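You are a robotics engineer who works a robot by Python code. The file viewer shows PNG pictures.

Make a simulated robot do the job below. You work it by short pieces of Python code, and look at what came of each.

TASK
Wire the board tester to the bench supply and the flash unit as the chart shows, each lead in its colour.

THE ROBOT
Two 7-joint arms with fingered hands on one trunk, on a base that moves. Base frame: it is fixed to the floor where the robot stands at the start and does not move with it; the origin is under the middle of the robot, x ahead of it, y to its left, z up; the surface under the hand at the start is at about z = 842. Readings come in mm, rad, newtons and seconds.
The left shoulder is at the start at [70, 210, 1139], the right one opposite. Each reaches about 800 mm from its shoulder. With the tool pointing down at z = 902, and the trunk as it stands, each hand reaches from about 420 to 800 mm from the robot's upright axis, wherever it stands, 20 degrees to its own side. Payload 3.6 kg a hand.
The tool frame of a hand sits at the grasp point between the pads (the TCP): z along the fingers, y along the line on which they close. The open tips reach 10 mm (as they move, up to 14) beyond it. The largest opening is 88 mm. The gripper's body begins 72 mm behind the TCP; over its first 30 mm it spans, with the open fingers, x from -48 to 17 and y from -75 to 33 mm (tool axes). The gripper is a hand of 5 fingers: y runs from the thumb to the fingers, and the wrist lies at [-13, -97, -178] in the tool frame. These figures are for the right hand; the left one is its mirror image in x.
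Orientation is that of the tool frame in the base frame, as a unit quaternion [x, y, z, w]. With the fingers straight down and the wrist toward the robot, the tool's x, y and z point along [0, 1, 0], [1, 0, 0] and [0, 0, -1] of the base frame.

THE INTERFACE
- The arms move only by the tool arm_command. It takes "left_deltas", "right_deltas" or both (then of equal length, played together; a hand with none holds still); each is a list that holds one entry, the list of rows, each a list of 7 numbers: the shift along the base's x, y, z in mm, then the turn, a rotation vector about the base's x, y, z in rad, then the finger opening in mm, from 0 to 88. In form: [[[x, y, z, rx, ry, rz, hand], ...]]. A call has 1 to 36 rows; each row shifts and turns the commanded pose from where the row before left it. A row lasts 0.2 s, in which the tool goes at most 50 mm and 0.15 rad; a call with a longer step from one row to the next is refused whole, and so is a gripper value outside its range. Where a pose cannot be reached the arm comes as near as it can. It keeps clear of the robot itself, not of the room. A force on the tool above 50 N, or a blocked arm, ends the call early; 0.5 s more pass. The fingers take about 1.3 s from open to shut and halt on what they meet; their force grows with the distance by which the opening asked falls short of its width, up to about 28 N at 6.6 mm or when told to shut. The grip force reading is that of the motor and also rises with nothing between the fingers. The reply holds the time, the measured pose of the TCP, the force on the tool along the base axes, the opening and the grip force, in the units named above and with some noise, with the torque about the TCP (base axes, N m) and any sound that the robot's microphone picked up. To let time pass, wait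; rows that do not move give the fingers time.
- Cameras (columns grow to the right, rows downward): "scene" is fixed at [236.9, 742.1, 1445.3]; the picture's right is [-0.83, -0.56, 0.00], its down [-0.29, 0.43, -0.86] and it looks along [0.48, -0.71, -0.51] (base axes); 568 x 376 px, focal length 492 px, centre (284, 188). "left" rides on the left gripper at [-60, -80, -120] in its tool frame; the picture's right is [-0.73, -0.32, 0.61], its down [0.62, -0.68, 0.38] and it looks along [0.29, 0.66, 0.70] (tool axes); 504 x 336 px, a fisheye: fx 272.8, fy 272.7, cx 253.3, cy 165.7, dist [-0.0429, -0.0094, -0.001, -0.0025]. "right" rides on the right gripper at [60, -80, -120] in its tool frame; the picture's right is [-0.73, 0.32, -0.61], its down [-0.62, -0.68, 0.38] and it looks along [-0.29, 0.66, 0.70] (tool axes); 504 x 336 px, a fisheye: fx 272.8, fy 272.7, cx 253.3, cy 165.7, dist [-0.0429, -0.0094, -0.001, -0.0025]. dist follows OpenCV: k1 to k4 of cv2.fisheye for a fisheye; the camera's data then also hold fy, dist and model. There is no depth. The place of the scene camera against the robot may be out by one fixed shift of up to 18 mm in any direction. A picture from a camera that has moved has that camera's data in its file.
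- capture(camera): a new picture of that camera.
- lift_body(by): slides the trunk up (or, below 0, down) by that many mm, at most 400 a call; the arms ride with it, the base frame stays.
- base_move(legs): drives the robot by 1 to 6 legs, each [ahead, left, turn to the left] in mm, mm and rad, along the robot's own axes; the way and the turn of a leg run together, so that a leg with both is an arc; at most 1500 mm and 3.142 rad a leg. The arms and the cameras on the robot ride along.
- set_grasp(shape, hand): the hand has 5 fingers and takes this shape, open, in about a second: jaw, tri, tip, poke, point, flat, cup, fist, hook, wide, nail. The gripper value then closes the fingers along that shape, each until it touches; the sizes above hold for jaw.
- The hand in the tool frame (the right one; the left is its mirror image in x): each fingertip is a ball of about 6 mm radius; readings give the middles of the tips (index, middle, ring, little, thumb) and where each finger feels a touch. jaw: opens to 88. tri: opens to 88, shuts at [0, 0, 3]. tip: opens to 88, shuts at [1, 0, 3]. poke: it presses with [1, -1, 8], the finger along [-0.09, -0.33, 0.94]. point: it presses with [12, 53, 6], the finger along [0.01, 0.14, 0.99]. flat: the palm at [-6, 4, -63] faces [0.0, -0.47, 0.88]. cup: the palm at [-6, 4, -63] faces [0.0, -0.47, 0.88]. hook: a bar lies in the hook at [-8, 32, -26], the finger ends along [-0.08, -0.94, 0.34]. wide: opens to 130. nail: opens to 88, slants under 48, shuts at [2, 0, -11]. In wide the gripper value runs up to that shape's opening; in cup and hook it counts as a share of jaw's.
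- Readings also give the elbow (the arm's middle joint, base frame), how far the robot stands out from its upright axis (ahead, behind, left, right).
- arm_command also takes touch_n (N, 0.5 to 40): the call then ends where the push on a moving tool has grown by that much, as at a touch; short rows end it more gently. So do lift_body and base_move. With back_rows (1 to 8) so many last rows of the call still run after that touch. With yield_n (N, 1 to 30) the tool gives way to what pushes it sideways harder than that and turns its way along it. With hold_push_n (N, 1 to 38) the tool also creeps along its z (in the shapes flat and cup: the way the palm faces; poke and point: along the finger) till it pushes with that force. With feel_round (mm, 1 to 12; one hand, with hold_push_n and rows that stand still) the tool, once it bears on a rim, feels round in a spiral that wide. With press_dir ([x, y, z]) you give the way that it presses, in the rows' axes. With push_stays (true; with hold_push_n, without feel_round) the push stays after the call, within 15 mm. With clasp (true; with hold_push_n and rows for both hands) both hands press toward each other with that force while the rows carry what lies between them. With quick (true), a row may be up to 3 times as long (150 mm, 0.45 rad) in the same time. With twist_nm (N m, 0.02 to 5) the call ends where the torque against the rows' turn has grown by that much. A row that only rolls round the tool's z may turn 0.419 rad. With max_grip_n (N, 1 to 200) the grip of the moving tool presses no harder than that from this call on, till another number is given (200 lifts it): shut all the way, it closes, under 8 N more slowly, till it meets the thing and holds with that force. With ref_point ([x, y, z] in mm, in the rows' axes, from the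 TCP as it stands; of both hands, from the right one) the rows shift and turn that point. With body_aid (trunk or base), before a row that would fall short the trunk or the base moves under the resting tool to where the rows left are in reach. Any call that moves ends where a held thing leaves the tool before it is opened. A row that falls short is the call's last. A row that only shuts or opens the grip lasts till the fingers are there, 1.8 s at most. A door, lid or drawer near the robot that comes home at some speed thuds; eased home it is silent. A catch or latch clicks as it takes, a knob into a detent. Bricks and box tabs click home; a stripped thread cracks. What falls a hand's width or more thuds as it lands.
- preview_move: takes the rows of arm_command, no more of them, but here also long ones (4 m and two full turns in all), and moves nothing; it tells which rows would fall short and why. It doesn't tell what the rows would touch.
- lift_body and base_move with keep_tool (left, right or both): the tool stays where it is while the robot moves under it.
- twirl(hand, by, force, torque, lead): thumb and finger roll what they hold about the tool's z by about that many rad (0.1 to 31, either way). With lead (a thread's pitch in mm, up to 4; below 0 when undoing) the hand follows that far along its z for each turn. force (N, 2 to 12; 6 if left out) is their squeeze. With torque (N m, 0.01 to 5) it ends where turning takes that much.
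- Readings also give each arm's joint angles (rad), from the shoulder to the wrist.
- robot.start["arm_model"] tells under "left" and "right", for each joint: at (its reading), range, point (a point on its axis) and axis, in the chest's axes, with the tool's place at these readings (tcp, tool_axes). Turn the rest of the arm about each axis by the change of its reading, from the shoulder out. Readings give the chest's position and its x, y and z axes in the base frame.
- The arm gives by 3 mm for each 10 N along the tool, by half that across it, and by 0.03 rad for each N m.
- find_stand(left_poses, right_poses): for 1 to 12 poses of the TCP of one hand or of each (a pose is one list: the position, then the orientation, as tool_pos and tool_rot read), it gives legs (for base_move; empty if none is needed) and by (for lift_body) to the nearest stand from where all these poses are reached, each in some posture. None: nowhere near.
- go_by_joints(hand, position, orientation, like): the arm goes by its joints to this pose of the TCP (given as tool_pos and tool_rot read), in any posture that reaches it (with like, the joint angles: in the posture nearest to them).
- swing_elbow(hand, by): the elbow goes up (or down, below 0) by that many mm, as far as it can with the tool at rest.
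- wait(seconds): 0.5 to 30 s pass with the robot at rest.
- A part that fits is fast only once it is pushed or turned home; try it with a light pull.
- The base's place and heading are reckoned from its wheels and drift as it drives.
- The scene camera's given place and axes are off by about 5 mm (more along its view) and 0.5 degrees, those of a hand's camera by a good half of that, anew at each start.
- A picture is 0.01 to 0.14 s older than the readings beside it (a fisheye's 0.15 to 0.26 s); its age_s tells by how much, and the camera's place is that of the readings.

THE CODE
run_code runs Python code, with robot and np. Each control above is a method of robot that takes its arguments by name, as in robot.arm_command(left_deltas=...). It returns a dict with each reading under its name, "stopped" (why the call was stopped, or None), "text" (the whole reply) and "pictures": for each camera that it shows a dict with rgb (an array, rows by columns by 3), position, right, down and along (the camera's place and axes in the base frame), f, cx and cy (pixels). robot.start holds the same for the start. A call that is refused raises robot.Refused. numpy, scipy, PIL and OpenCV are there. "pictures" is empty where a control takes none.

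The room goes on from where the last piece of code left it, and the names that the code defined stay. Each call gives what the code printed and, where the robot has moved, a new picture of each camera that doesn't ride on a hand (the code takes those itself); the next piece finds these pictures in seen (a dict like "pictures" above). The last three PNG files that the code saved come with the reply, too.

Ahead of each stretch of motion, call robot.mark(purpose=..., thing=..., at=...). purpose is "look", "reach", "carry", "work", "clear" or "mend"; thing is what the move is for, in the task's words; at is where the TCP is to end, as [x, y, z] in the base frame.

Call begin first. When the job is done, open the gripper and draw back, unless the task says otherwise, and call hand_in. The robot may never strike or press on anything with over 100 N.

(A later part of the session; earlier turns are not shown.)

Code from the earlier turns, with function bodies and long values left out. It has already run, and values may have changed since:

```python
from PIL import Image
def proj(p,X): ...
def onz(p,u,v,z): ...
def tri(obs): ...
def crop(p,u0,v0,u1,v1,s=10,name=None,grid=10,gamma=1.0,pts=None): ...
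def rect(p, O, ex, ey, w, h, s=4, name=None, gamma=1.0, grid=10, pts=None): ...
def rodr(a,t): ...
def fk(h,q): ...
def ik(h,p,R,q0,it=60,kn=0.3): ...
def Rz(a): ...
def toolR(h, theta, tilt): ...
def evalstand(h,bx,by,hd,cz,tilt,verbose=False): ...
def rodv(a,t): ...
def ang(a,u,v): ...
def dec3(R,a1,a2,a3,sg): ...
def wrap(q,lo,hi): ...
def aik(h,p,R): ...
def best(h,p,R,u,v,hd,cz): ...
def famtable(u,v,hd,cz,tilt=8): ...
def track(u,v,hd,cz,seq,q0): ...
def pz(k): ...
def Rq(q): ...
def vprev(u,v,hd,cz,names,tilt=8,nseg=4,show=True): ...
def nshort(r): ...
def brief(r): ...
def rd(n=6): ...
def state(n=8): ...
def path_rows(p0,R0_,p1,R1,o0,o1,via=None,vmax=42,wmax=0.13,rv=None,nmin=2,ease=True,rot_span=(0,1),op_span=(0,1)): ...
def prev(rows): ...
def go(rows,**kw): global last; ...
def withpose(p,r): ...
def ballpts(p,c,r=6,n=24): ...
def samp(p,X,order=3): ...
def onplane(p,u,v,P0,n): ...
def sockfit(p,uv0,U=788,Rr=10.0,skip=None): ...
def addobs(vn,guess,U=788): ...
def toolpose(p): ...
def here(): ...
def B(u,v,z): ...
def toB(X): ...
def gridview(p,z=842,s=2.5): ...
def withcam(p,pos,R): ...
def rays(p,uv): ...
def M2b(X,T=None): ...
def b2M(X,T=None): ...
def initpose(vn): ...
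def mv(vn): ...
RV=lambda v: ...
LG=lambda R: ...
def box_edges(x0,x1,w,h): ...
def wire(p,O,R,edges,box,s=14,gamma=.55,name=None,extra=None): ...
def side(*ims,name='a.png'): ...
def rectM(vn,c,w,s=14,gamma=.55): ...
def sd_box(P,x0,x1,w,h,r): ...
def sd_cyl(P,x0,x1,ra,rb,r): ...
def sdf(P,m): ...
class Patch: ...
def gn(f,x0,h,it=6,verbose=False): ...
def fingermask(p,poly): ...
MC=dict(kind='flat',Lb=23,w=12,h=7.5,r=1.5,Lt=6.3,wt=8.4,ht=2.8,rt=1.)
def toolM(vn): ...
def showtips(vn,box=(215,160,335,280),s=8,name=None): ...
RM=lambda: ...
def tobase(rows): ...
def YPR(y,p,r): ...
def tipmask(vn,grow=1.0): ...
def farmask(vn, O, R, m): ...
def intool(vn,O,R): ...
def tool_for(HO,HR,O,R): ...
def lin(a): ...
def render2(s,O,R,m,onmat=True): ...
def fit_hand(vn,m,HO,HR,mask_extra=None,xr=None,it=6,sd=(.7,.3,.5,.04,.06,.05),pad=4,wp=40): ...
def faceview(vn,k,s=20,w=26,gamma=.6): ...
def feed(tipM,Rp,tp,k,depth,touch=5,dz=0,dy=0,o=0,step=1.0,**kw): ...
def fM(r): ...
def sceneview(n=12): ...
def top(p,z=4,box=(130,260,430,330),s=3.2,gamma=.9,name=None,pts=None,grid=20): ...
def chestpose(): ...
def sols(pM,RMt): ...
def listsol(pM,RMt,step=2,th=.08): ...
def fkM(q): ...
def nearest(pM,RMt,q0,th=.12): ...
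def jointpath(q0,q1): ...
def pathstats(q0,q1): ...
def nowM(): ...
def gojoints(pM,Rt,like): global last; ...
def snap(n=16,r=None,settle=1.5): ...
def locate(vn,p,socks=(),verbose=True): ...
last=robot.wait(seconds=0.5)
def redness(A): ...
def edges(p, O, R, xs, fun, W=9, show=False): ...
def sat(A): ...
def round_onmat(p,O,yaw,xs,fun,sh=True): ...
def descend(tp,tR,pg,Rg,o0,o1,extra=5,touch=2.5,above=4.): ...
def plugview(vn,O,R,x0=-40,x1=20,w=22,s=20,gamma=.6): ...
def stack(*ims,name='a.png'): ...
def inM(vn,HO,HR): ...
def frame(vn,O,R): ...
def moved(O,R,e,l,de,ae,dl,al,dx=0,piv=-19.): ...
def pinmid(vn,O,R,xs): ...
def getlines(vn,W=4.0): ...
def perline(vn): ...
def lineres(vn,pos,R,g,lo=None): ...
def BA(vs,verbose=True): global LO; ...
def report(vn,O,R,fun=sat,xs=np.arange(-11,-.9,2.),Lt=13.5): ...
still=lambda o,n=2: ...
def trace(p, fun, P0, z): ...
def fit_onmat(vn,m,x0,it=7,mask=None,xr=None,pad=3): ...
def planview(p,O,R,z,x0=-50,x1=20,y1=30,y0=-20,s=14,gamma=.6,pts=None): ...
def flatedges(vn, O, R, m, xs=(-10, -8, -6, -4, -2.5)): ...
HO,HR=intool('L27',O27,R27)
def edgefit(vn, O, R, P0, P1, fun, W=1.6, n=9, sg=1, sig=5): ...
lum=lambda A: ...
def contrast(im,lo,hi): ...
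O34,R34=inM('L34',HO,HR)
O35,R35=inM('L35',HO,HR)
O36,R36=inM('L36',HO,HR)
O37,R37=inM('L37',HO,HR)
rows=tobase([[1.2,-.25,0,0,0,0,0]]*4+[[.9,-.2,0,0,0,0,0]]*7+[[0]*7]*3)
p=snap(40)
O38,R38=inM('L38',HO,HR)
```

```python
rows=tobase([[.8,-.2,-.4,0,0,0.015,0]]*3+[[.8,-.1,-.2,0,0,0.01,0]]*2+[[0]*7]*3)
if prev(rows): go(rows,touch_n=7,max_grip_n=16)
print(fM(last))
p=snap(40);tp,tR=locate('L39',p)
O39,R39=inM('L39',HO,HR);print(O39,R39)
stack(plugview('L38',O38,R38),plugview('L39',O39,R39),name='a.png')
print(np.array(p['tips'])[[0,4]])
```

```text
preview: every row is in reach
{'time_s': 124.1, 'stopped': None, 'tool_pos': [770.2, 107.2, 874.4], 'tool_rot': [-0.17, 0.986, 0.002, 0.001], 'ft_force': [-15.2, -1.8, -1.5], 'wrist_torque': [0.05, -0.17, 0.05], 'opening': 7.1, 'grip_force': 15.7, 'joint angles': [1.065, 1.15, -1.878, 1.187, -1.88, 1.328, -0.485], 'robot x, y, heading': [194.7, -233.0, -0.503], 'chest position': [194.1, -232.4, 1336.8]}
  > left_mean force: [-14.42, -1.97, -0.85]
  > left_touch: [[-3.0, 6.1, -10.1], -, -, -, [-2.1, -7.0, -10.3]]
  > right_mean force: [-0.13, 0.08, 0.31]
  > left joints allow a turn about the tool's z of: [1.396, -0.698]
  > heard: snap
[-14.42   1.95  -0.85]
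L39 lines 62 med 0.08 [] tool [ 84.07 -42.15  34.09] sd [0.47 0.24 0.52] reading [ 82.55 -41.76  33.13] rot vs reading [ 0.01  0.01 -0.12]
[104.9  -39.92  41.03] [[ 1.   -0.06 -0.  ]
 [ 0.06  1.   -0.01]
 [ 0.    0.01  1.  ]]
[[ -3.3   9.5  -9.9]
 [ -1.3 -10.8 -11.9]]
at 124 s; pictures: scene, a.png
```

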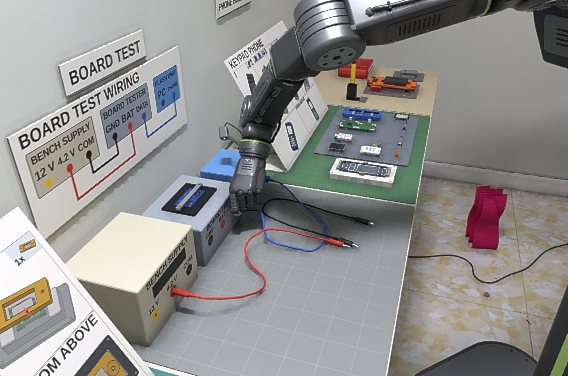

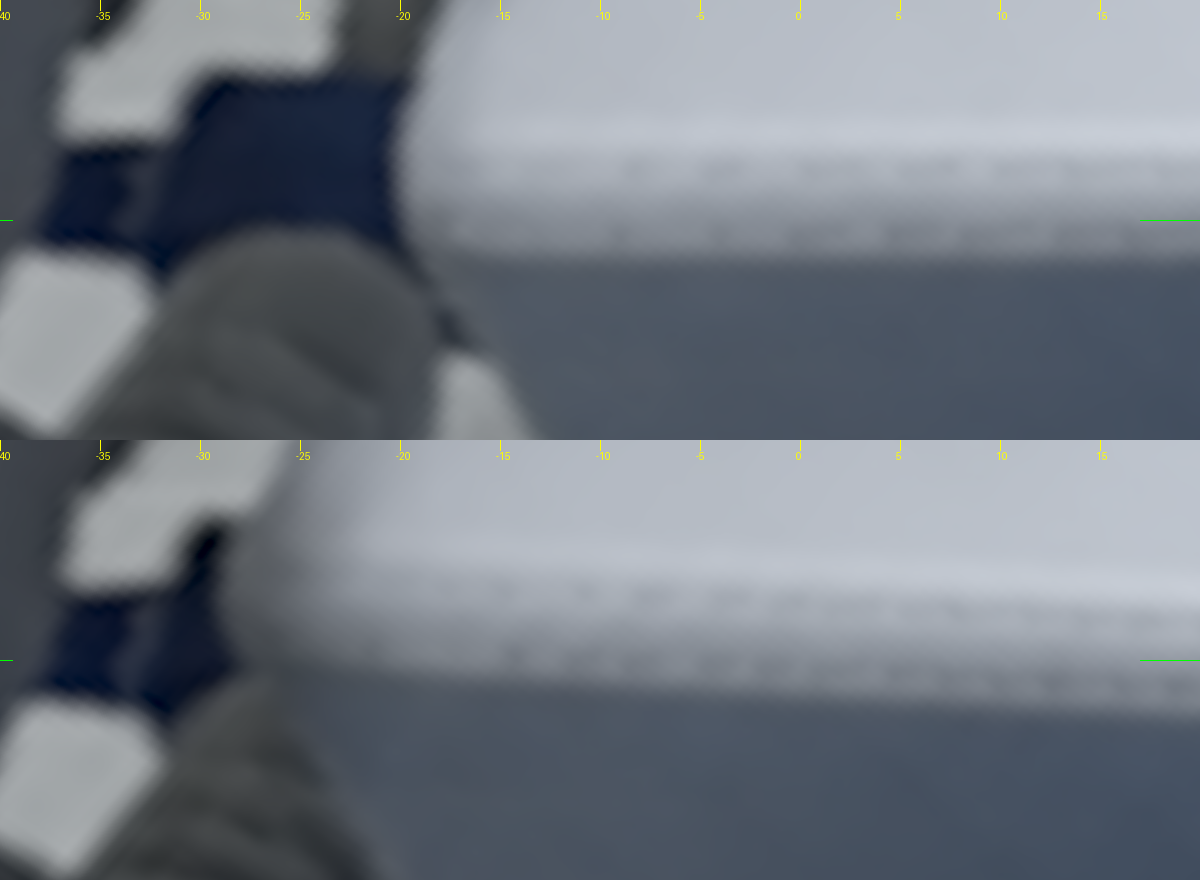

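```python
robot.mark(purpose='work',thing='blue lead, light pull on the plug in DATA',at=M2b(np.array([78,-41,34.5])).tolist())
rows=tobase([[-2.5,.6,.1,0,0,0,0]]*3+[[-1.3,.4,.1,0,0,0,0],[-1.0,.3,0,0,0,0,0]]+[[0]*7]*3)
go(rows,max_grip_n=12)
print(fM(last))
p=snap(30);tp,tR=locate('L40',p)
O40,R40=inM('L40',HO,HR);print(O40,R40)
stack(plugview('L39',O39,R39),plugview('L40',O40,R40),name='a.png')
S40=sceneview(30)
top(S40,z=3,box=(130,260,400,480),s=3.2,name='b.png')
top(mv('L40'),z=3,box=(130,260,400,480),s=3.2,gamma=.7,name='c.png')
```

```text
{'time_s': 125.8, 'stopped': None, 'tool_pos': [767.8, 107.4, 873.0], 'tool_rot': [-0.167, 0.986, 0.001, 0.0], 'ft_force': [2.8, -1.9, 0.3], 'wrist_torque': [0.01, 0.0, -0.05], 'opening': 7.0, 'grip_force': 11.9, 'joint angles': [1.066, 1.175, -1.88, 1.236, -1.894, 1.328, -0.461], 'robot x, y, heading': [194.8, -233.0, -0.503], 'chest position': [198.0, -233.6, 1337.0]}
  > left_mean force: [2.28, -0.37, -0.24]
  > left_touch: [[-2.1, 4.5, -10.7], -, -, -, [-3.6, -7.6, -10.6]]
  > right_mean force: [0.05, -0.3, -0.3]
  > left joints allow a turn about the tool's z of: [1.396, -0.873]
[ 2.1  -0.97 -0.24]
L40 lines 60 med 0.11 [] tool [ 80.5  -41.51  33.9 ] sd [0.43 0.21 0.43] reading [ 80.29 -40.93  31.73] rot vs reading [-0.11 -0.12  0.09]
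[101.33 -39.29  40.83] [[ 1.   -0.06 -0.  ]
 [ 0.06  1.   -0.  ]
 [ 0.    0.    1.  ]]
at 126 s; pictures: scene, a.png, b.png, c.png
```

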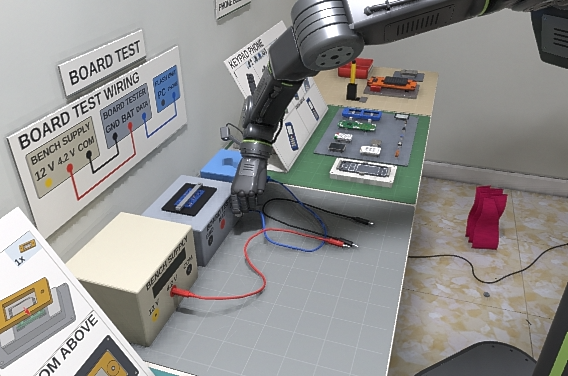

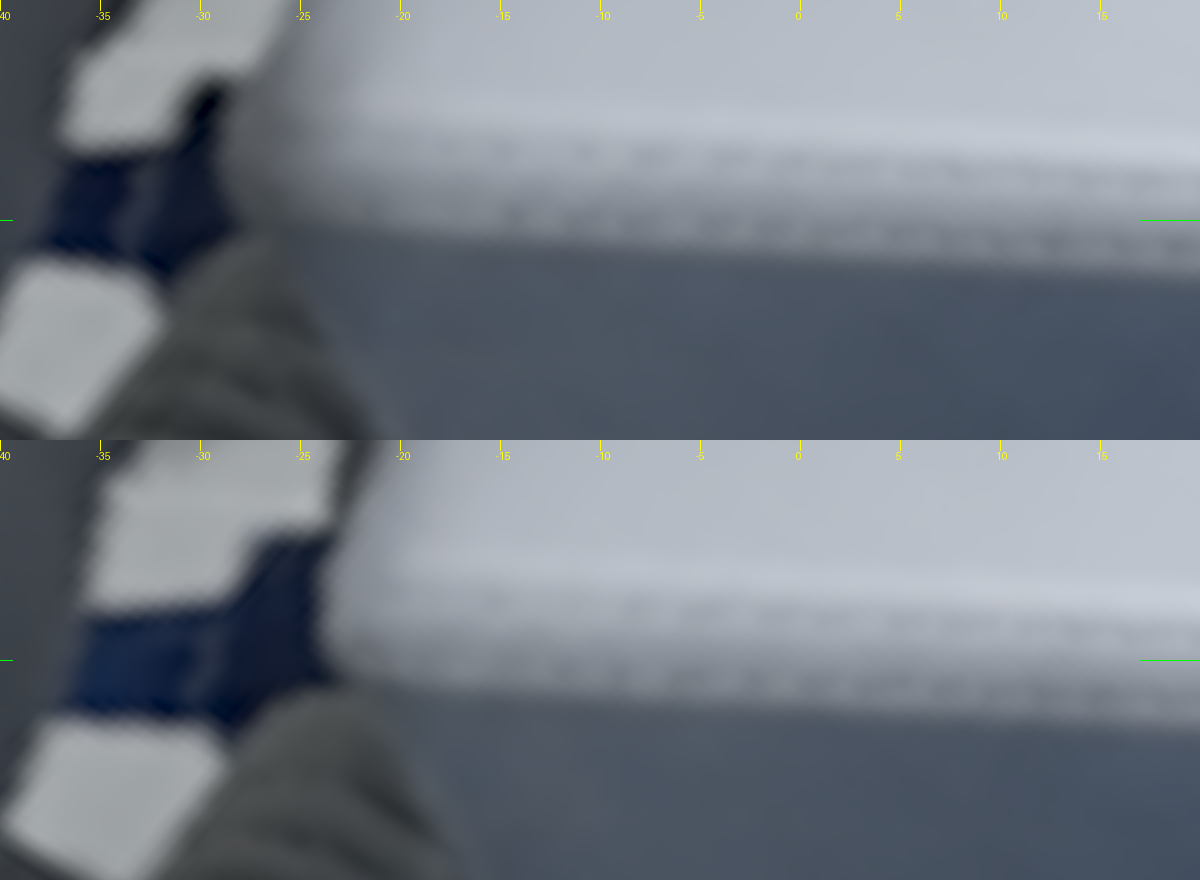

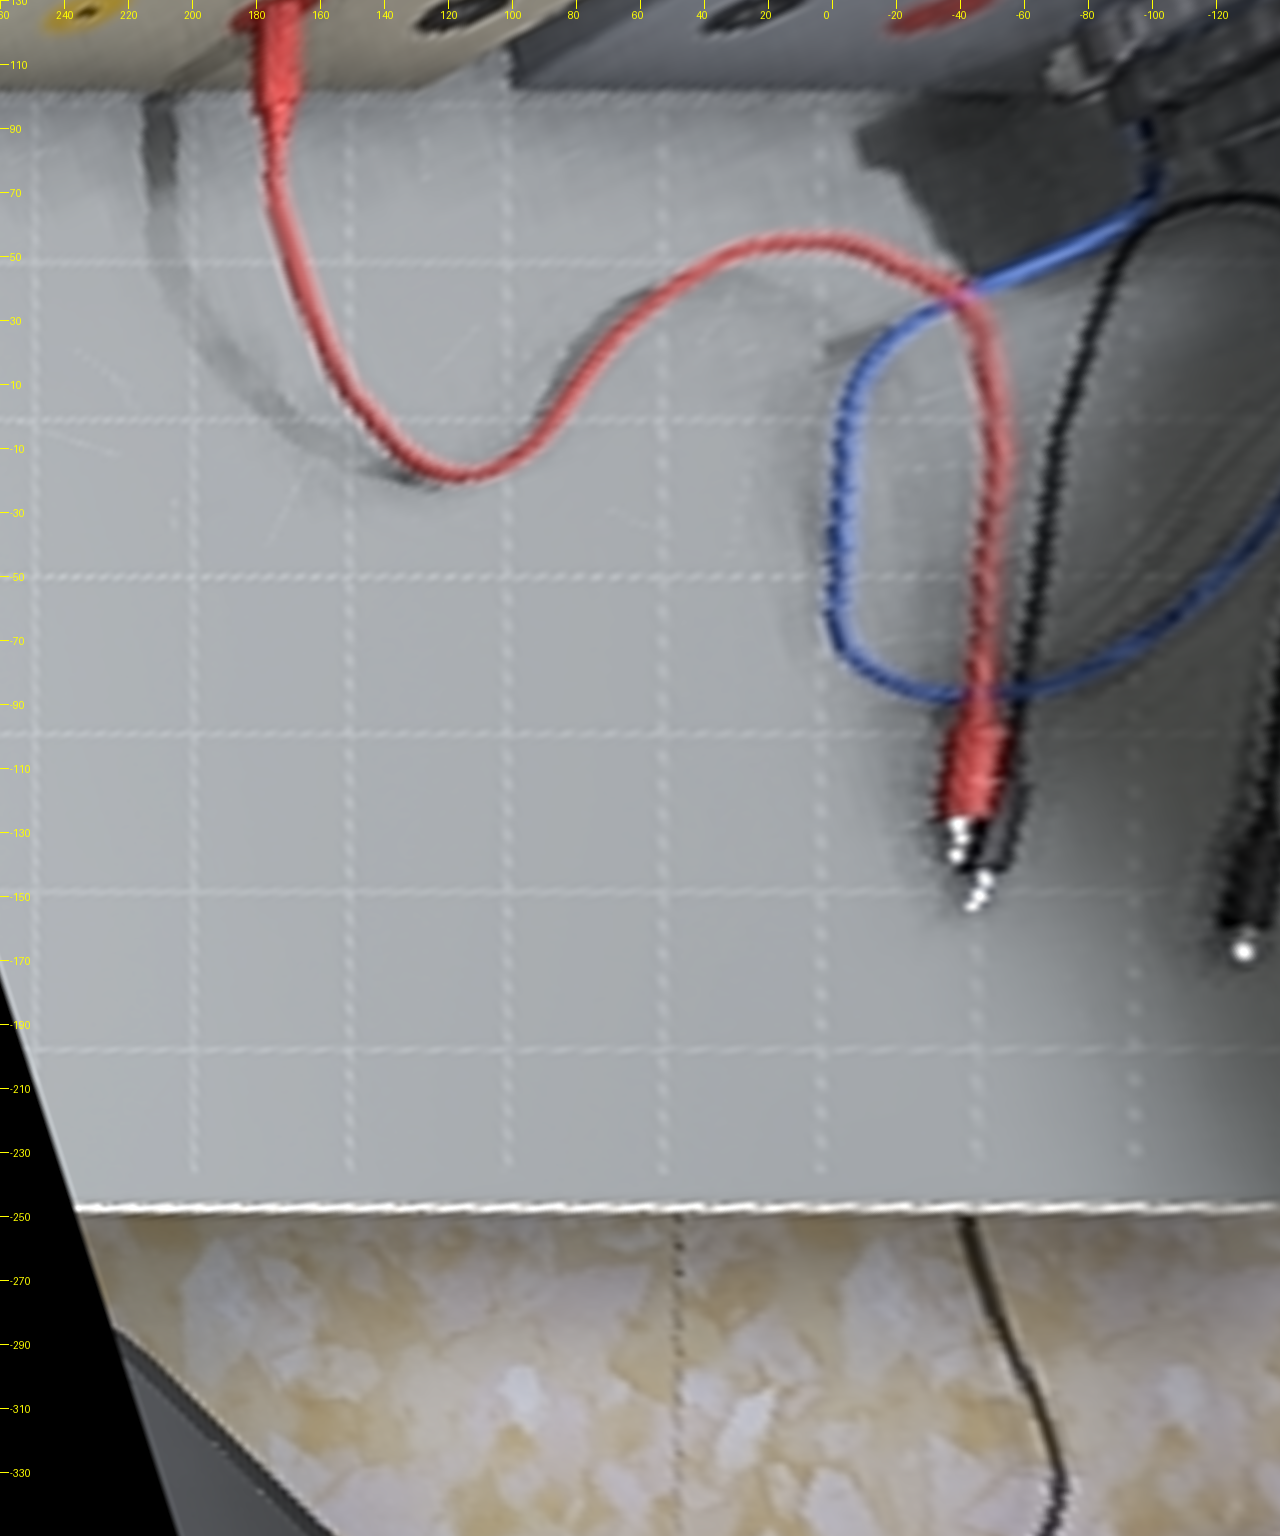

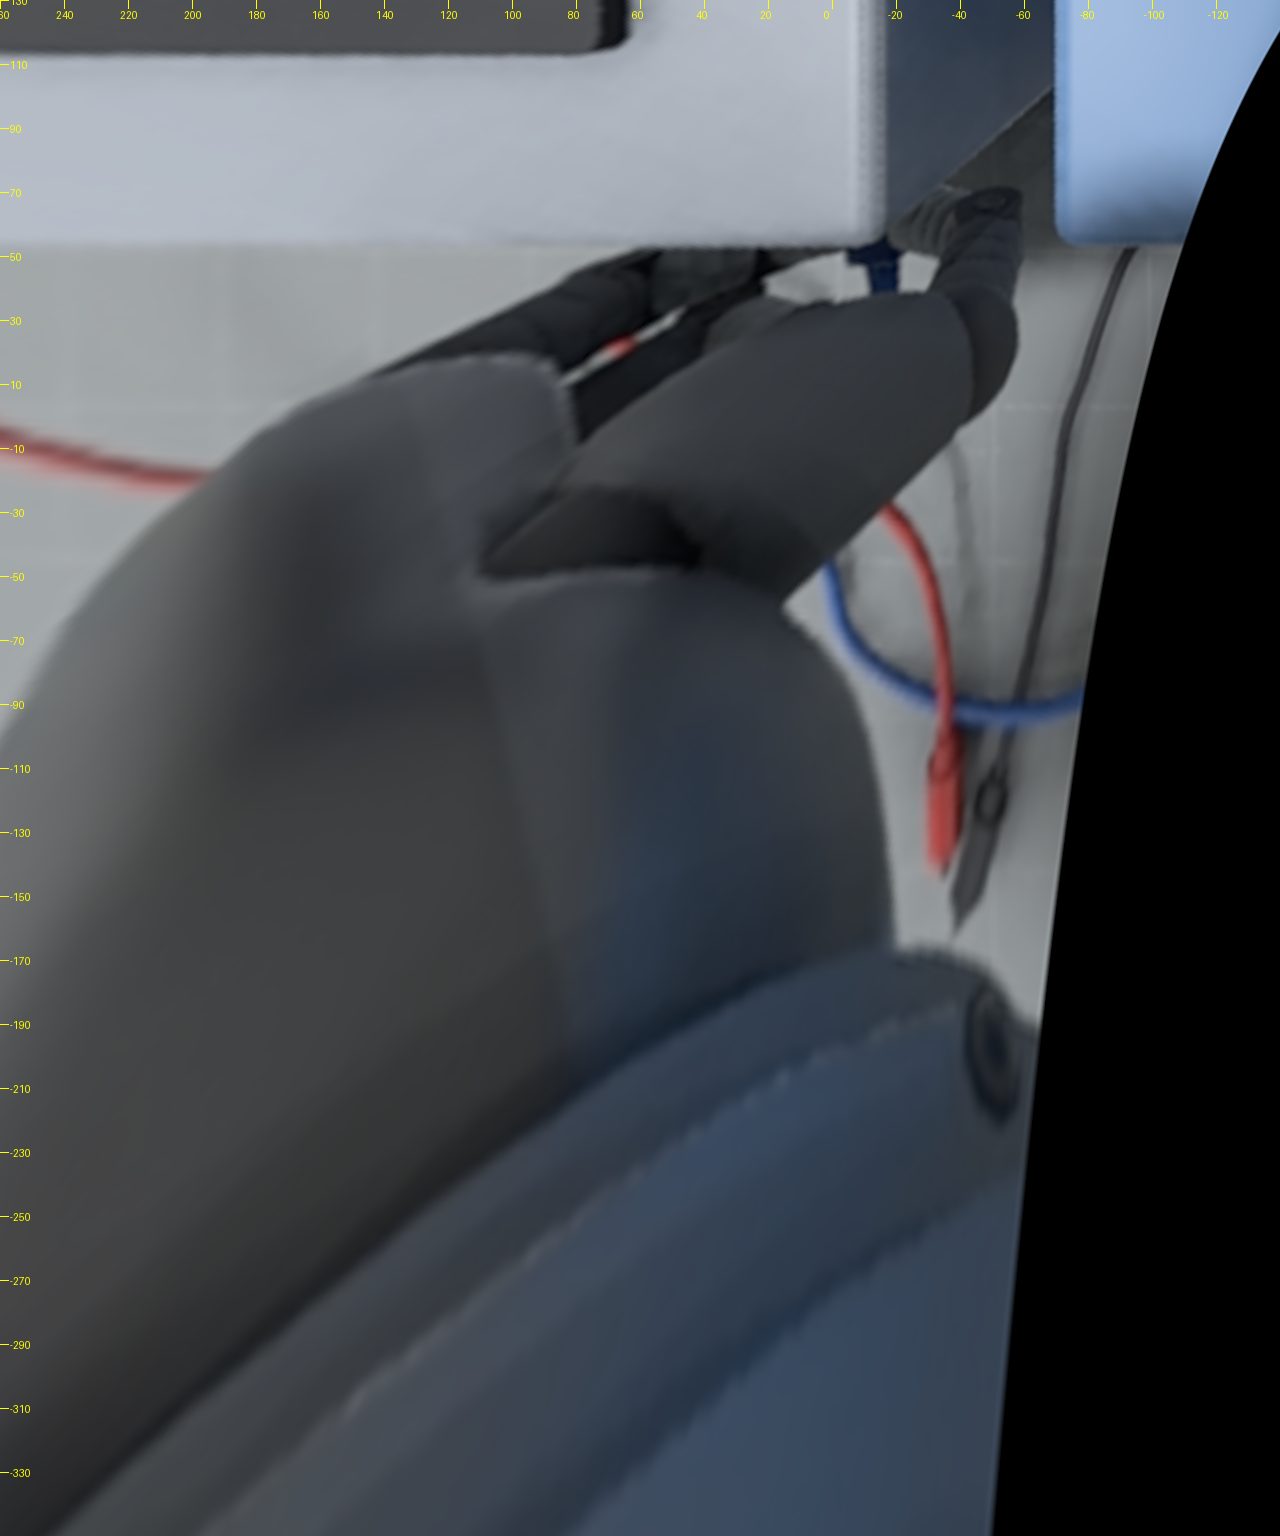

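```python
print([ (j['range']) for j in robot.start['arm_model']['left']['joints']] if 'joints' in robot.start['arm_model']['left'] else robot.start['arm_model']['left'].keys())
ims=[]
for z in (5,8,11):
    ims.append(top(S40,z=z,box=(-70,-10,70,100),s=6,gamma=.7,grid=10))
ims2=[top(mv('L40'),z=z,box=(-70,-10,70,100),s=6,gamma=.7,grid=10) for z in (5,8,11)]
side(*ims,name='a.png');side(*ims2,name='b.png')
```

```text
dict_keys(['at', 'range', 'point', 'axis', 'slides', 'tcp', 'tool_axes'])
at 126 s; pictures: a.png, b.png
```

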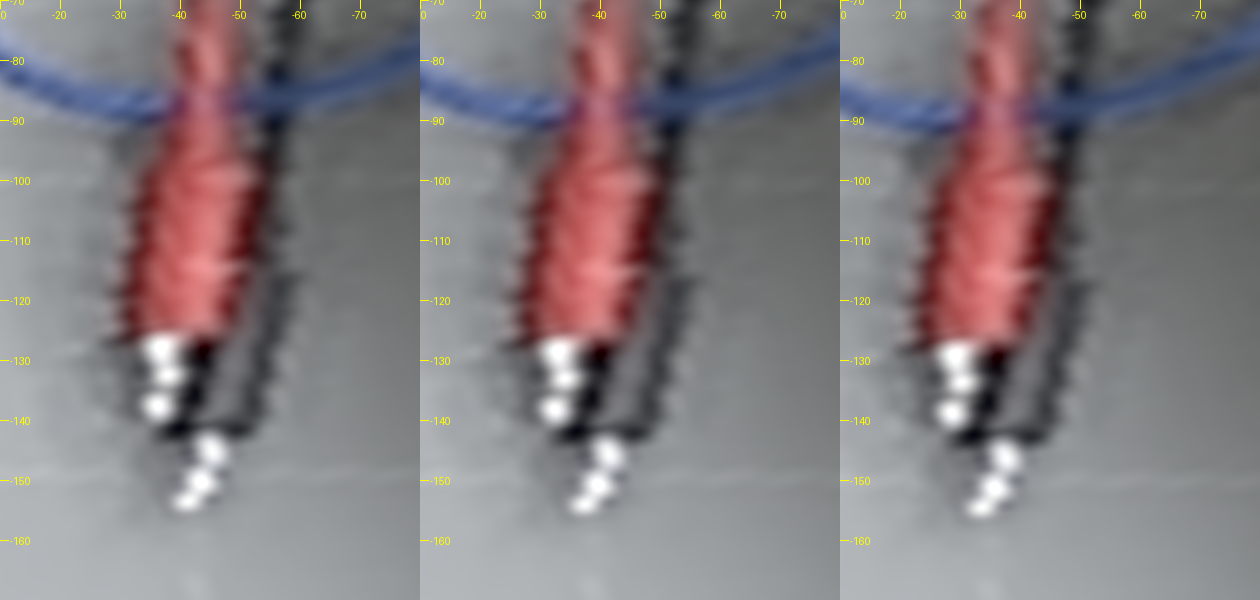

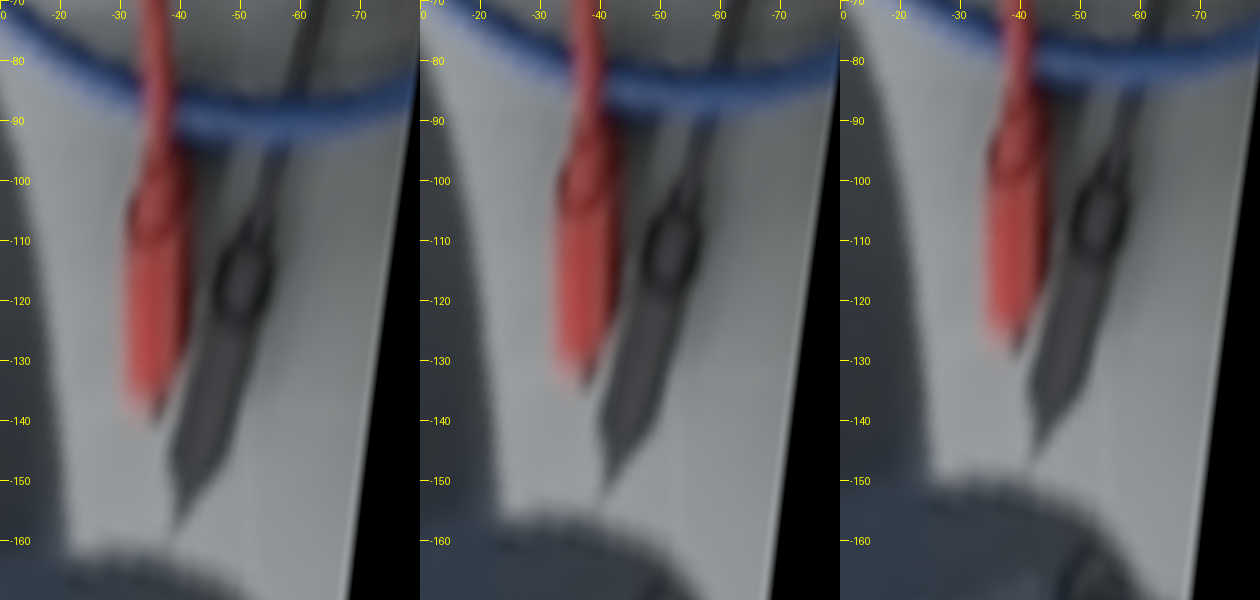

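```python
print(np.array(robot.start['arm_model']['left']['range']).round(2))
tp,tR=toolM('L40')
def turnrows(p0,y0,p1,y1,n=8,o=24,zmid=None):
    rows=[];P=[np.array(p0)+(np.array(p1)-np.array(p0))*s for s in np.linspace(0,1,n+1)]
    for a,b in zip(P[:-1],P[1:]): rows.append([*(b-a),0,0,np.radians(y1-y0)/n,o])
    return rows
up=[[-30,0,40,0,0,0,24]];p0=tp+[-30,0,40];pk=[-106,-38,30];pb=[50,15,36]
for nm,y1,y2 in (('ccw,cw',176,0),('ccw,ccw',176,360),('cw,ccw',-184,0)):
    print(nm);prev(tobase(up+turnrows(p0,3.4,pk,y1,12)+turnrows(pk,y1,pb,y2,12)))
for y,p in ((176,pk),(220,[-80,-10,50]),(270,[-40,10,50]),(320,[10,15,50]),(360,pb)):
    print('yaw',y);listsol(np.array(p,float),toolR('left',y,0),step=4)
```

```text
[[-1.15  2.97]
 [-0.4   2.57]
 [-2.57  2.57]
 [ 0.03  2.51]
 [-2.86  2.86]
 [-1.41  1.41]
 [-3.    3.  ]]
ccw,cw
preview: every row is in reach
ccw,ccw
preview: left hand would fall short: row 20, 21, 22, 23, 24, 25 (row 20: joint 5 at its end (1 is at the shoulder); short by 13.0 mm and 0.262 rad; another posture of the arm reaches the last pose; with body_aid the robot looks for a place from which the rows are in reach)
cw,ccw
preview: left hand would fall short: row 6, 7, 8, 9, 10, 11, 12, 13, 14, 15, 16, 17, 18, 19, 20, 21, 22 (row 6: joint 5 at its end (1 is at the shoulder); short by 9.0 mm and 0.14 rad; another posture of the arm reaches the last pose; with body_aid the robot looks for a place from which the rows are in reach)
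yaw 176
0.14 [-0.74  0.52  0.66  1.7   1.46 -1.27 -1.54] [-361.  115.  291.]
0.24 [-0.91  0.73  0.52  1.7   1.69 -1.   -1.54] [-329.  150.  343.]
0.11 [ 2.61  1.48  2.31  1.7  -2.58 -0.48 -2.89] [-138.   92.  494.]
0.28 [-0.87  0.67  0.55  1.7  -1.51  1.07  1.61] [-338.  143.  330.]
0.11 [-1.04  0.9   0.44  1.7  -1.25  0.81  1.55] [-296.  163.  383.]
0.28 [ 1.04  1.66 -2.28  1.7   0.19  0.43  0.54] [-163.  117.  484.]
0.09 [-1.06  1.77 -0.43  1.7   0.85  0.57  0.04] [-116.   65.  499.]
yaw 220
0.11 [-0.52  0.12  1.02  1.87  1.04 -1.31 -1.04] [-421.   25.  228.]
0.36 [-0.74  0.28  0.84  1.87  1.19 -1.05 -0.9 ] [-421.   88.  272.]
0.20 [-0.95  0.48  0.7   1.87  1.32 -0.78 -0.79] [-400.  140.  325.]
0.11 [-0.52  0.12  1.02  1.87 -2.1   1.31  2.1 ] [-421.   25.  228.]
0.36 [-0.74  0.28  0.84  1.87 -1.95  1.05  2.24] [-421.   88.  272.]
0.20 [-0.95  0.48  0.7   1.87 -1.82  0.78  2.35] [-400.  140.  325.]
0.35 [ 2.51  1.36  2.21  1.87  1.76  0.66 -0.21] [-127.   78.  520.]
0.15 [ 1.09  1.81 -2.35  1.87 -1.56 -0.3   2.85] [-197.  143.  504.]
0.09 [-0.31  1.74 -1.19  1.87 -1.41 -0.58  2.91] [-140.   93.  520.]
0.65 [ 0.52  1.74 -1.9   1.87  1.66  0.44 -0.27] [-167.  120.  514.]
0.30 [-0.85  1.82 -0.76  1.87  1.79  0.73 -0.19] [-115.   63.  520.]
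yaw 270
0.08 [ 0.27 -0.2   1.59  1.97  0.22 -1.33 -0.88] [-332. -194.  203.]
0.16 [-0.02 -0.17  1.33  1.97  0.32 -1.25 -0.58] [-382. -132.  191.]
0.27 [-0.29 -0.07  1.09  1.97  0.4  -1.15 -0.28] [-416.  -59.  199.]
0.39 [-0.52  0.09  0.89  1.97  0.44 -1.02  0.02] [-429.   16.  225.]
0.42 [-0.73  0.28  0.72  1.97  0.43 -0.9   0.35] [-420.   84.  267.]
0.23 [-0.92  0.51  0.59  1.97  0.37 -0.78  0.72] [-390.  137.  320.]
0.24 [ 2.58  1.4   2.28  1.97 -0.37 -0.79  2.76] [-130.   83.  514.]
0.10 [ 1.21  0.26  2.4   1.97 -0.24 -1.32 -2.01] [-110. -229.  374.]
0.12 [-0.29 -0.07  1.09  1.97 -2.75  1.15  2.86] [-416.  -59.  199.]
0.13 [-0.83  0.39  0.65  1.97 -2.73  0.84 -2.61] [-408.  113.  293.]
0.09 [ 2.33  1.35  2.48  1.97  2.75  0.82 -0.29] [-118.   67.  517.]
0.34 [-0.15  1.71 -1.21  1.97 -0.35 -0.76  2.66] [-143.   98.  511.]
0.12 [-0.81  1.79 -0.67  1.97  2.75  0.82 -0.29] [-118.   67.  517.]
yaw 320
0.23 [ 0.84 -0.17  1.85  1.82 -0.63 -0.8  -0.24] [-223. -288.  288.]
0.19 [ 0.57 -0.21  1.57  1.82 -0.61 -0.97  0.06] [-272. -254.  241.]
0.23 [ 0.3  -0.17  1.3   1.82 -0.54 -1.12  0.33] [-313. -200.  207.]
0.16 [ 0.05 -0.06  1.04  1.82 -0.44 -1.25  0.6 ] [-341. -131.  191.]
0.13 [-0.8   1.17  0.14  1.82  0.4  -1.29  2.14] [-215.  134.  396.]
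0.25 [-0.85  1.43 -0.04  1.82  0.52 -1.16  2.4 ] [-164.  113.  448.]
0.15 [ 1.4   0.19  2.41  1.82 -0.23 -0.47 -1.34] [-106. -260.  428.]
0.35 [ 1.2   0.01  2.21  1.82 -0.49 -0.57 -0.8 ] [-148. -290.  373.]
0.28 [ 0.97 -0.13  1.98  1.82 -0.61 -0.72 -0.4 ] [-198. -295.  315.]
0.19 [ 0.3  -0.17  1.3   1.82  2.6   1.12 -2.81] [-313. -200.  207.]
0.16 [ 0.05 -0.06  1.04  1.82  2.7   1.25 -2.54] [-341. -131.  191.]
0.12 [-0.8   1.17  0.14  1.82 -2.74  1.29 -1.01] [-215.  134.  396.]
0.24 [-0.85  1.43 -0.04  1.82 -2.62  1.16 -0.74] [-164.  113.  448.]
0.16 [1.26 0.05 2.27 1.82 2.7  0.54 2.22] [-137. -285.  387.]
0.30 [ 1.03 -0.1   2.04  1.82  2.55  0.68  2.65] [-185. -296.  330.]
yaw 360
0.41 [ 0.96  0.01  1.84  1.4  -1.57 -0.85  1.05] [-167. -264.  318.]
0.34 [ 0.75 -0.02  1.57  1.4  -1.33 -1.08  1.09] [-200. -242.  273.]
0.12 [ 0.53  0.02  1.29  1.4  -1.1  -1.29  1.18] [-228. -204.  238.]
0.20 [ 1.36  1.27 -2.37  1.4   1.27 -1.13  2.73] [-93.  21. 455.]
0.28 [ 1.3   0.19  2.28  1.4  -2.2  -0.47  1.25] [-109. -252.  401.]
0.47 [ 1.12  0.07  2.04  1.4  -1.79 -0.68  1.08] [-142. -266.  354.]
0.40 [ 0.91  0.    1.77  1.4   1.63  0.91 -2.08] [-176. -260.  306.]
0.28 [ 0.69 -0.01  1.5   1.4   1.87  1.13 -2.04] [-208. -234.  264.]
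0.12 [ 0.77  1.34 -1.59  1.4  -2.05  1.29 -0.48] [-114.   48.  428.]
0.11 [ 1.42  0.31  2.46  1.4   0.44  0.36 -1.56] [ -89. -229.  433.]
0.34 [ 1.26  0.16  2.22  1.4   1.07  0.52 -1.95] [-117. -258.  390.]
0.45 [ 1.07  0.05  1.97  1.4   1.43  0.73 -2.08] [-150. -267.  342.]
at 126 s; pictures: scene
```

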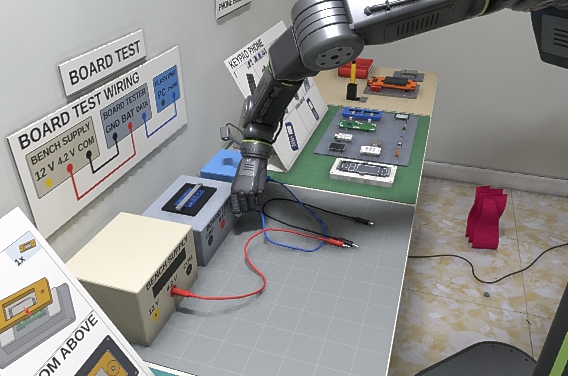

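```python
tp,tR=toolM('L40')
robot.mark(purpose='clear',thing='blue lead, plug in DATA',at=M2b(tp+[-12,0,30]).tolist())
r0=np.array([[1.0,0,0,0,0,0,0],[0,0,0,0,0,0,24]])
go(tobase(r0))
print(fM(last))
p0=tp+[1,0,0];pg=np.array([-105,-36,30.]);Rg=toolR('left',174,0)
y0=np.degrees(np.arctan2(-tR[1,0],-tR[0,0]))
rv=lambda s: toolR('left',y0+(174-y0)*s,0)
rows=path_rows(p0,rv(0),pg,Rg,24,20,via=[p0+[-4,0,45],p0+[-40,0,70],[-105,-36,95]],rv=rv,rot_span=(.12,.93),wmax=.145,vmax=30)
print(len(rows),np.cumsum(rows[:,:3],0)[::3]+p0)
rows=np.vstack([rows,[[0,0,0,0,0,0,20]]*2])
ok=prev(tobase(rows[:36]))
```

```text
{'time_s': 127.6, 'stopped': None, 'tool_pos': [767.7, 108.6, 873.9], 'tool_rot': [-0.168, 0.986, 0.001, 0.0], 'ft_force': [0.2, -0.1, -0.6], 'wrist_torque': [0.01, 0.04, 0.01], 'opening': 23.8, 'grip_force': 0.0, 'joint angles': [1.066, 1.173, -1.878, 1.229, -1.892, 1.328, -0.464], 'robot x, y, heading': [194.8, -233.0, -0.503], 'chest position': [198.0, -232.0, 1337.3]}
  > left joints allow a turn about the tool's z of: [1.396, -0.873]
[ 0.17 -0.15 -0.6 ]
33 [[  81.09  -41.51   37.48]
 [  77.27  -41.49   51.65]
 [  65.78  -41.31   67.39]
 [  45.65  -40.86   79.06]
 [  20.49  -40.18   85.2 ]
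 [  -6.77  -39.36   86.59]
 [ -34.14  -38.48   83.85]
 [ -59.8   -37.62   77.21]
 [ -81.72  -36.85   66.69]
 [ -97.24  -36.29   52.67]
 [-104.16  -36.03   37.83]]
preview: every row is in reach
at 128 s; pictures: scene
```

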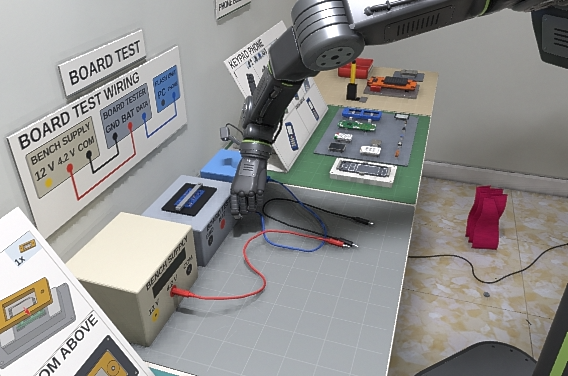

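```python
rows[:,6]=24;rows[18:,6]=17
robot.mark(purpose='reach',thing='red lead, free plug',at=M2b(pg).tolist())
go(tobase(rows))
p=snap(40);tp,tR=locate('L41',p);S41=sceneview(30)
Image.fromarray(np.clip(p['rgb'],0,255).astype(np.uint8)).resize((1260,840),Image.LANCZOS).save('b.png')
side(*[top(mv('L41'),z=z,box=(-70,-10,70,100),s=7,gamma=.7,grid=10) for z in (5,8)],name='a.png')
crop(S41,190,150,400,300,6,'c.png',gamma=.8)
```

```text
{'time_s': 134.8, 'stopped': None, 'tool_pos': [584.7, 62.9, 871.6], 'tool_rot': [0.996, 0.084, -0.001, -0.001], 'ft_force': [0.2, 0.5, -0.1], 'wrist_torque': [0.04, 0.0, -0.01], 'opening': 16.4, 'grip_force': 0.1, 'joint angles': [1.093, 1.667, -2.327, 1.696, 0.124, 0.445, 0.565], 'robot x, y, heading': [194.8, -233.0, -0.503], 'chest position': [195.9, -233.0, 1340.1]}
  > left_mean force: [0.16, -0.18, 0.01]
  > right_mean force: [0.42, 0.05, -0.01]
  > left joints allow a turn about the tool's z of: [3.84, -0.349]
L41 lines 296 med 0.05 [] tool [-107.08  -35.13   31.21] sd [0.03 0.04 0.06] reading [-108.04  -34.9    30.33] rot vs reading [ 0.01  0.18 -0.08]
at 135 s; pictures: scene, b.png, a.png, c.png
```

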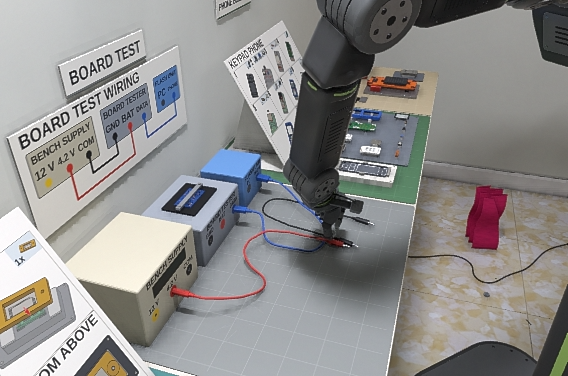

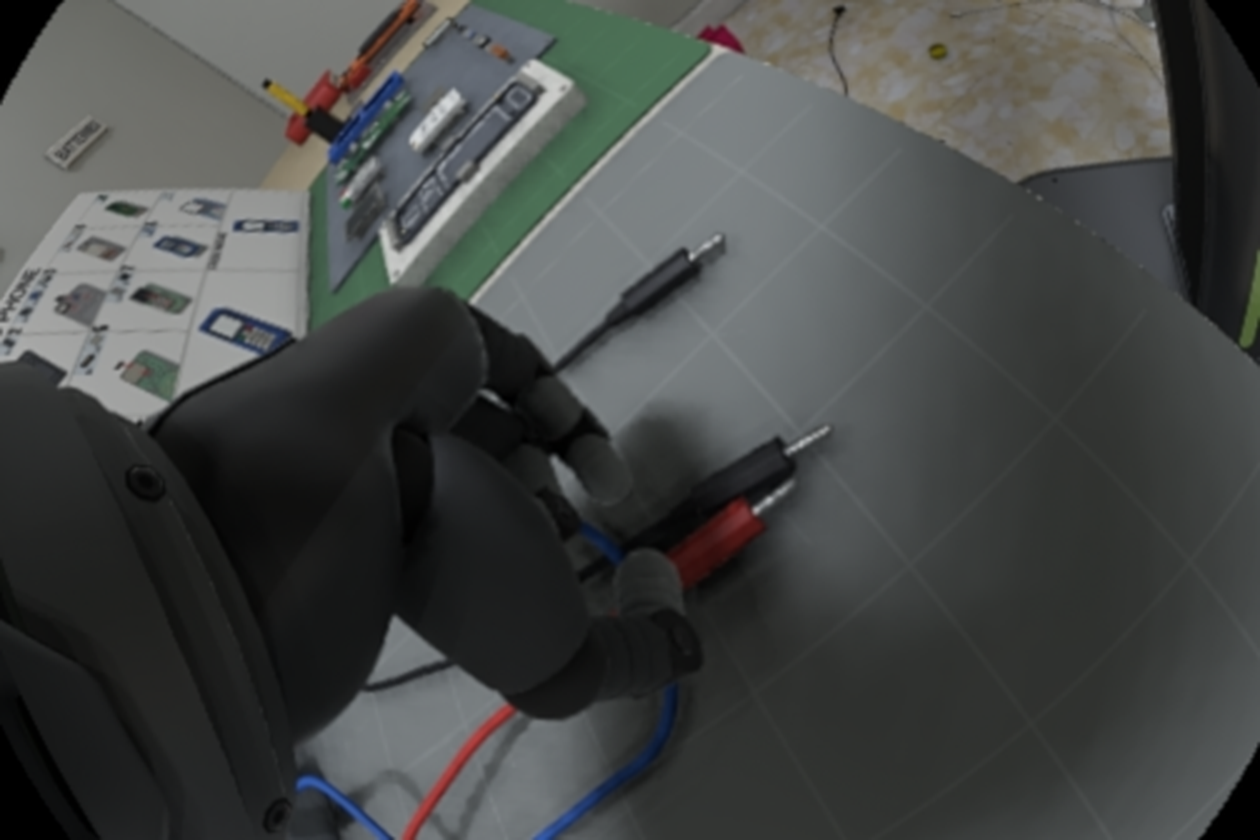

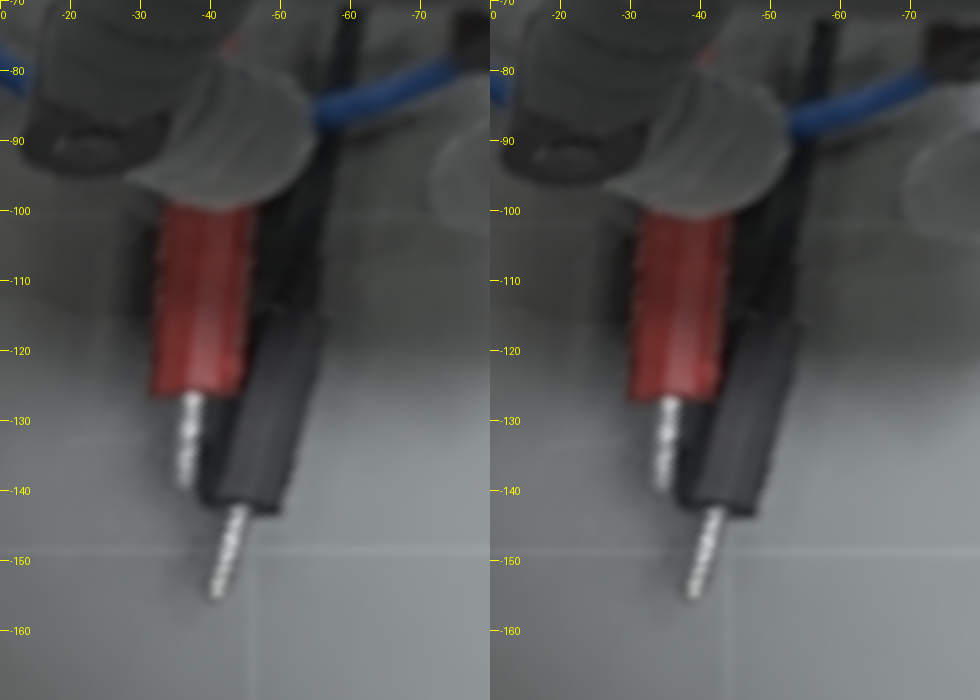

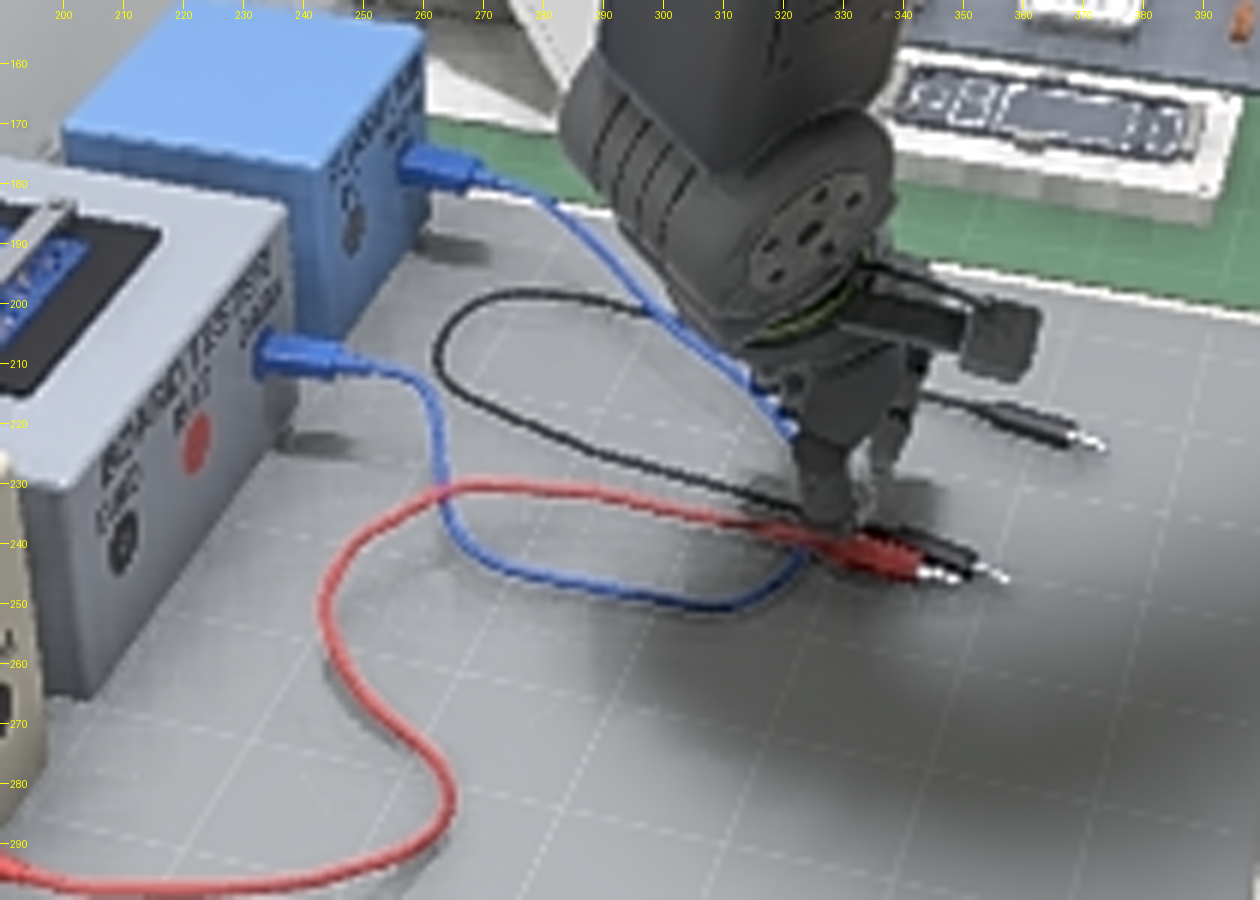

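```python
def axisR(yaw,pitch): # pitch>0: nose down
    return Rz(yaw)@RV([0,pitch,0])
def tri_round(views,O,yaw,pitch,fun,it=4):
    for _ in range(it):
        R=axisR(yaw,pitch);A=[];b=[]
        for vn,xs in views:
            p=mv(vn) if isinstance(vn,str) else vn
            o,e=edges(p,O,R,xs,fun)
            for x,m,w in o:
                ey,ez=e@R[:,1],e@R[:,2];A.append([ey,ez,ey*x,-ez*x]);b.append(m)
        A=np.array(A);b=np.array(b);d=np.linalg.lstsq(A,b,rcond=None)[0];O=O+R[:,1]*d[0]+R[:,2]*d[1];yaw+=d[2];pitch+=d[3]
    print(O,np.degrees([yaw,pitch]),'res',(b-A@d).round(2));return O,yaw,pitch
Oa,ya,pa=tri_round([('L41',np.arange(-22,-1.9,2.)),('L40',np.arange(-22,-3.9,2.))],np.array([-126.5,-36.7,6.5]),np.radians(176),np.radians(4),sat)
Ra=axisR(ya,pa)
stack(plugview('L41',Oa,Ra,w=30,s=16),plugview('L40',Oa,Ra,w=30,s=16),plugview('L41',np.array([-142.5,-44.3,5]),Rz(np.radians(166.5)),x0=-50,w=30,s=14,gamma=.45),name='a.png')
print(np.array(p['tips'])[[0,4]])
pts=np.array([proj(S41,Oa+Ra[:,0]*x) for x in (-27.5,-14,0,13.5)]);crop(S41,315,225,365,255,20,'b.png',pts=pts)
```

```text
[-126.55  -37.35    6.63] [178.97   1.51] res [ 0.25 -0.05 -0.05 -0.41  0.34 -0.11 -0.01 -0.01 -0.06 -0.01  0.13 -0.11  0.04  0.04  0.04 -0.01 -0.    0.05  0.05 -0.05 -0.05]
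[[ -1.3  15.3 -10.4]
 [ -1.5 -15.  -10.9]]
at 135 s; pictures: a.png, b.png
```

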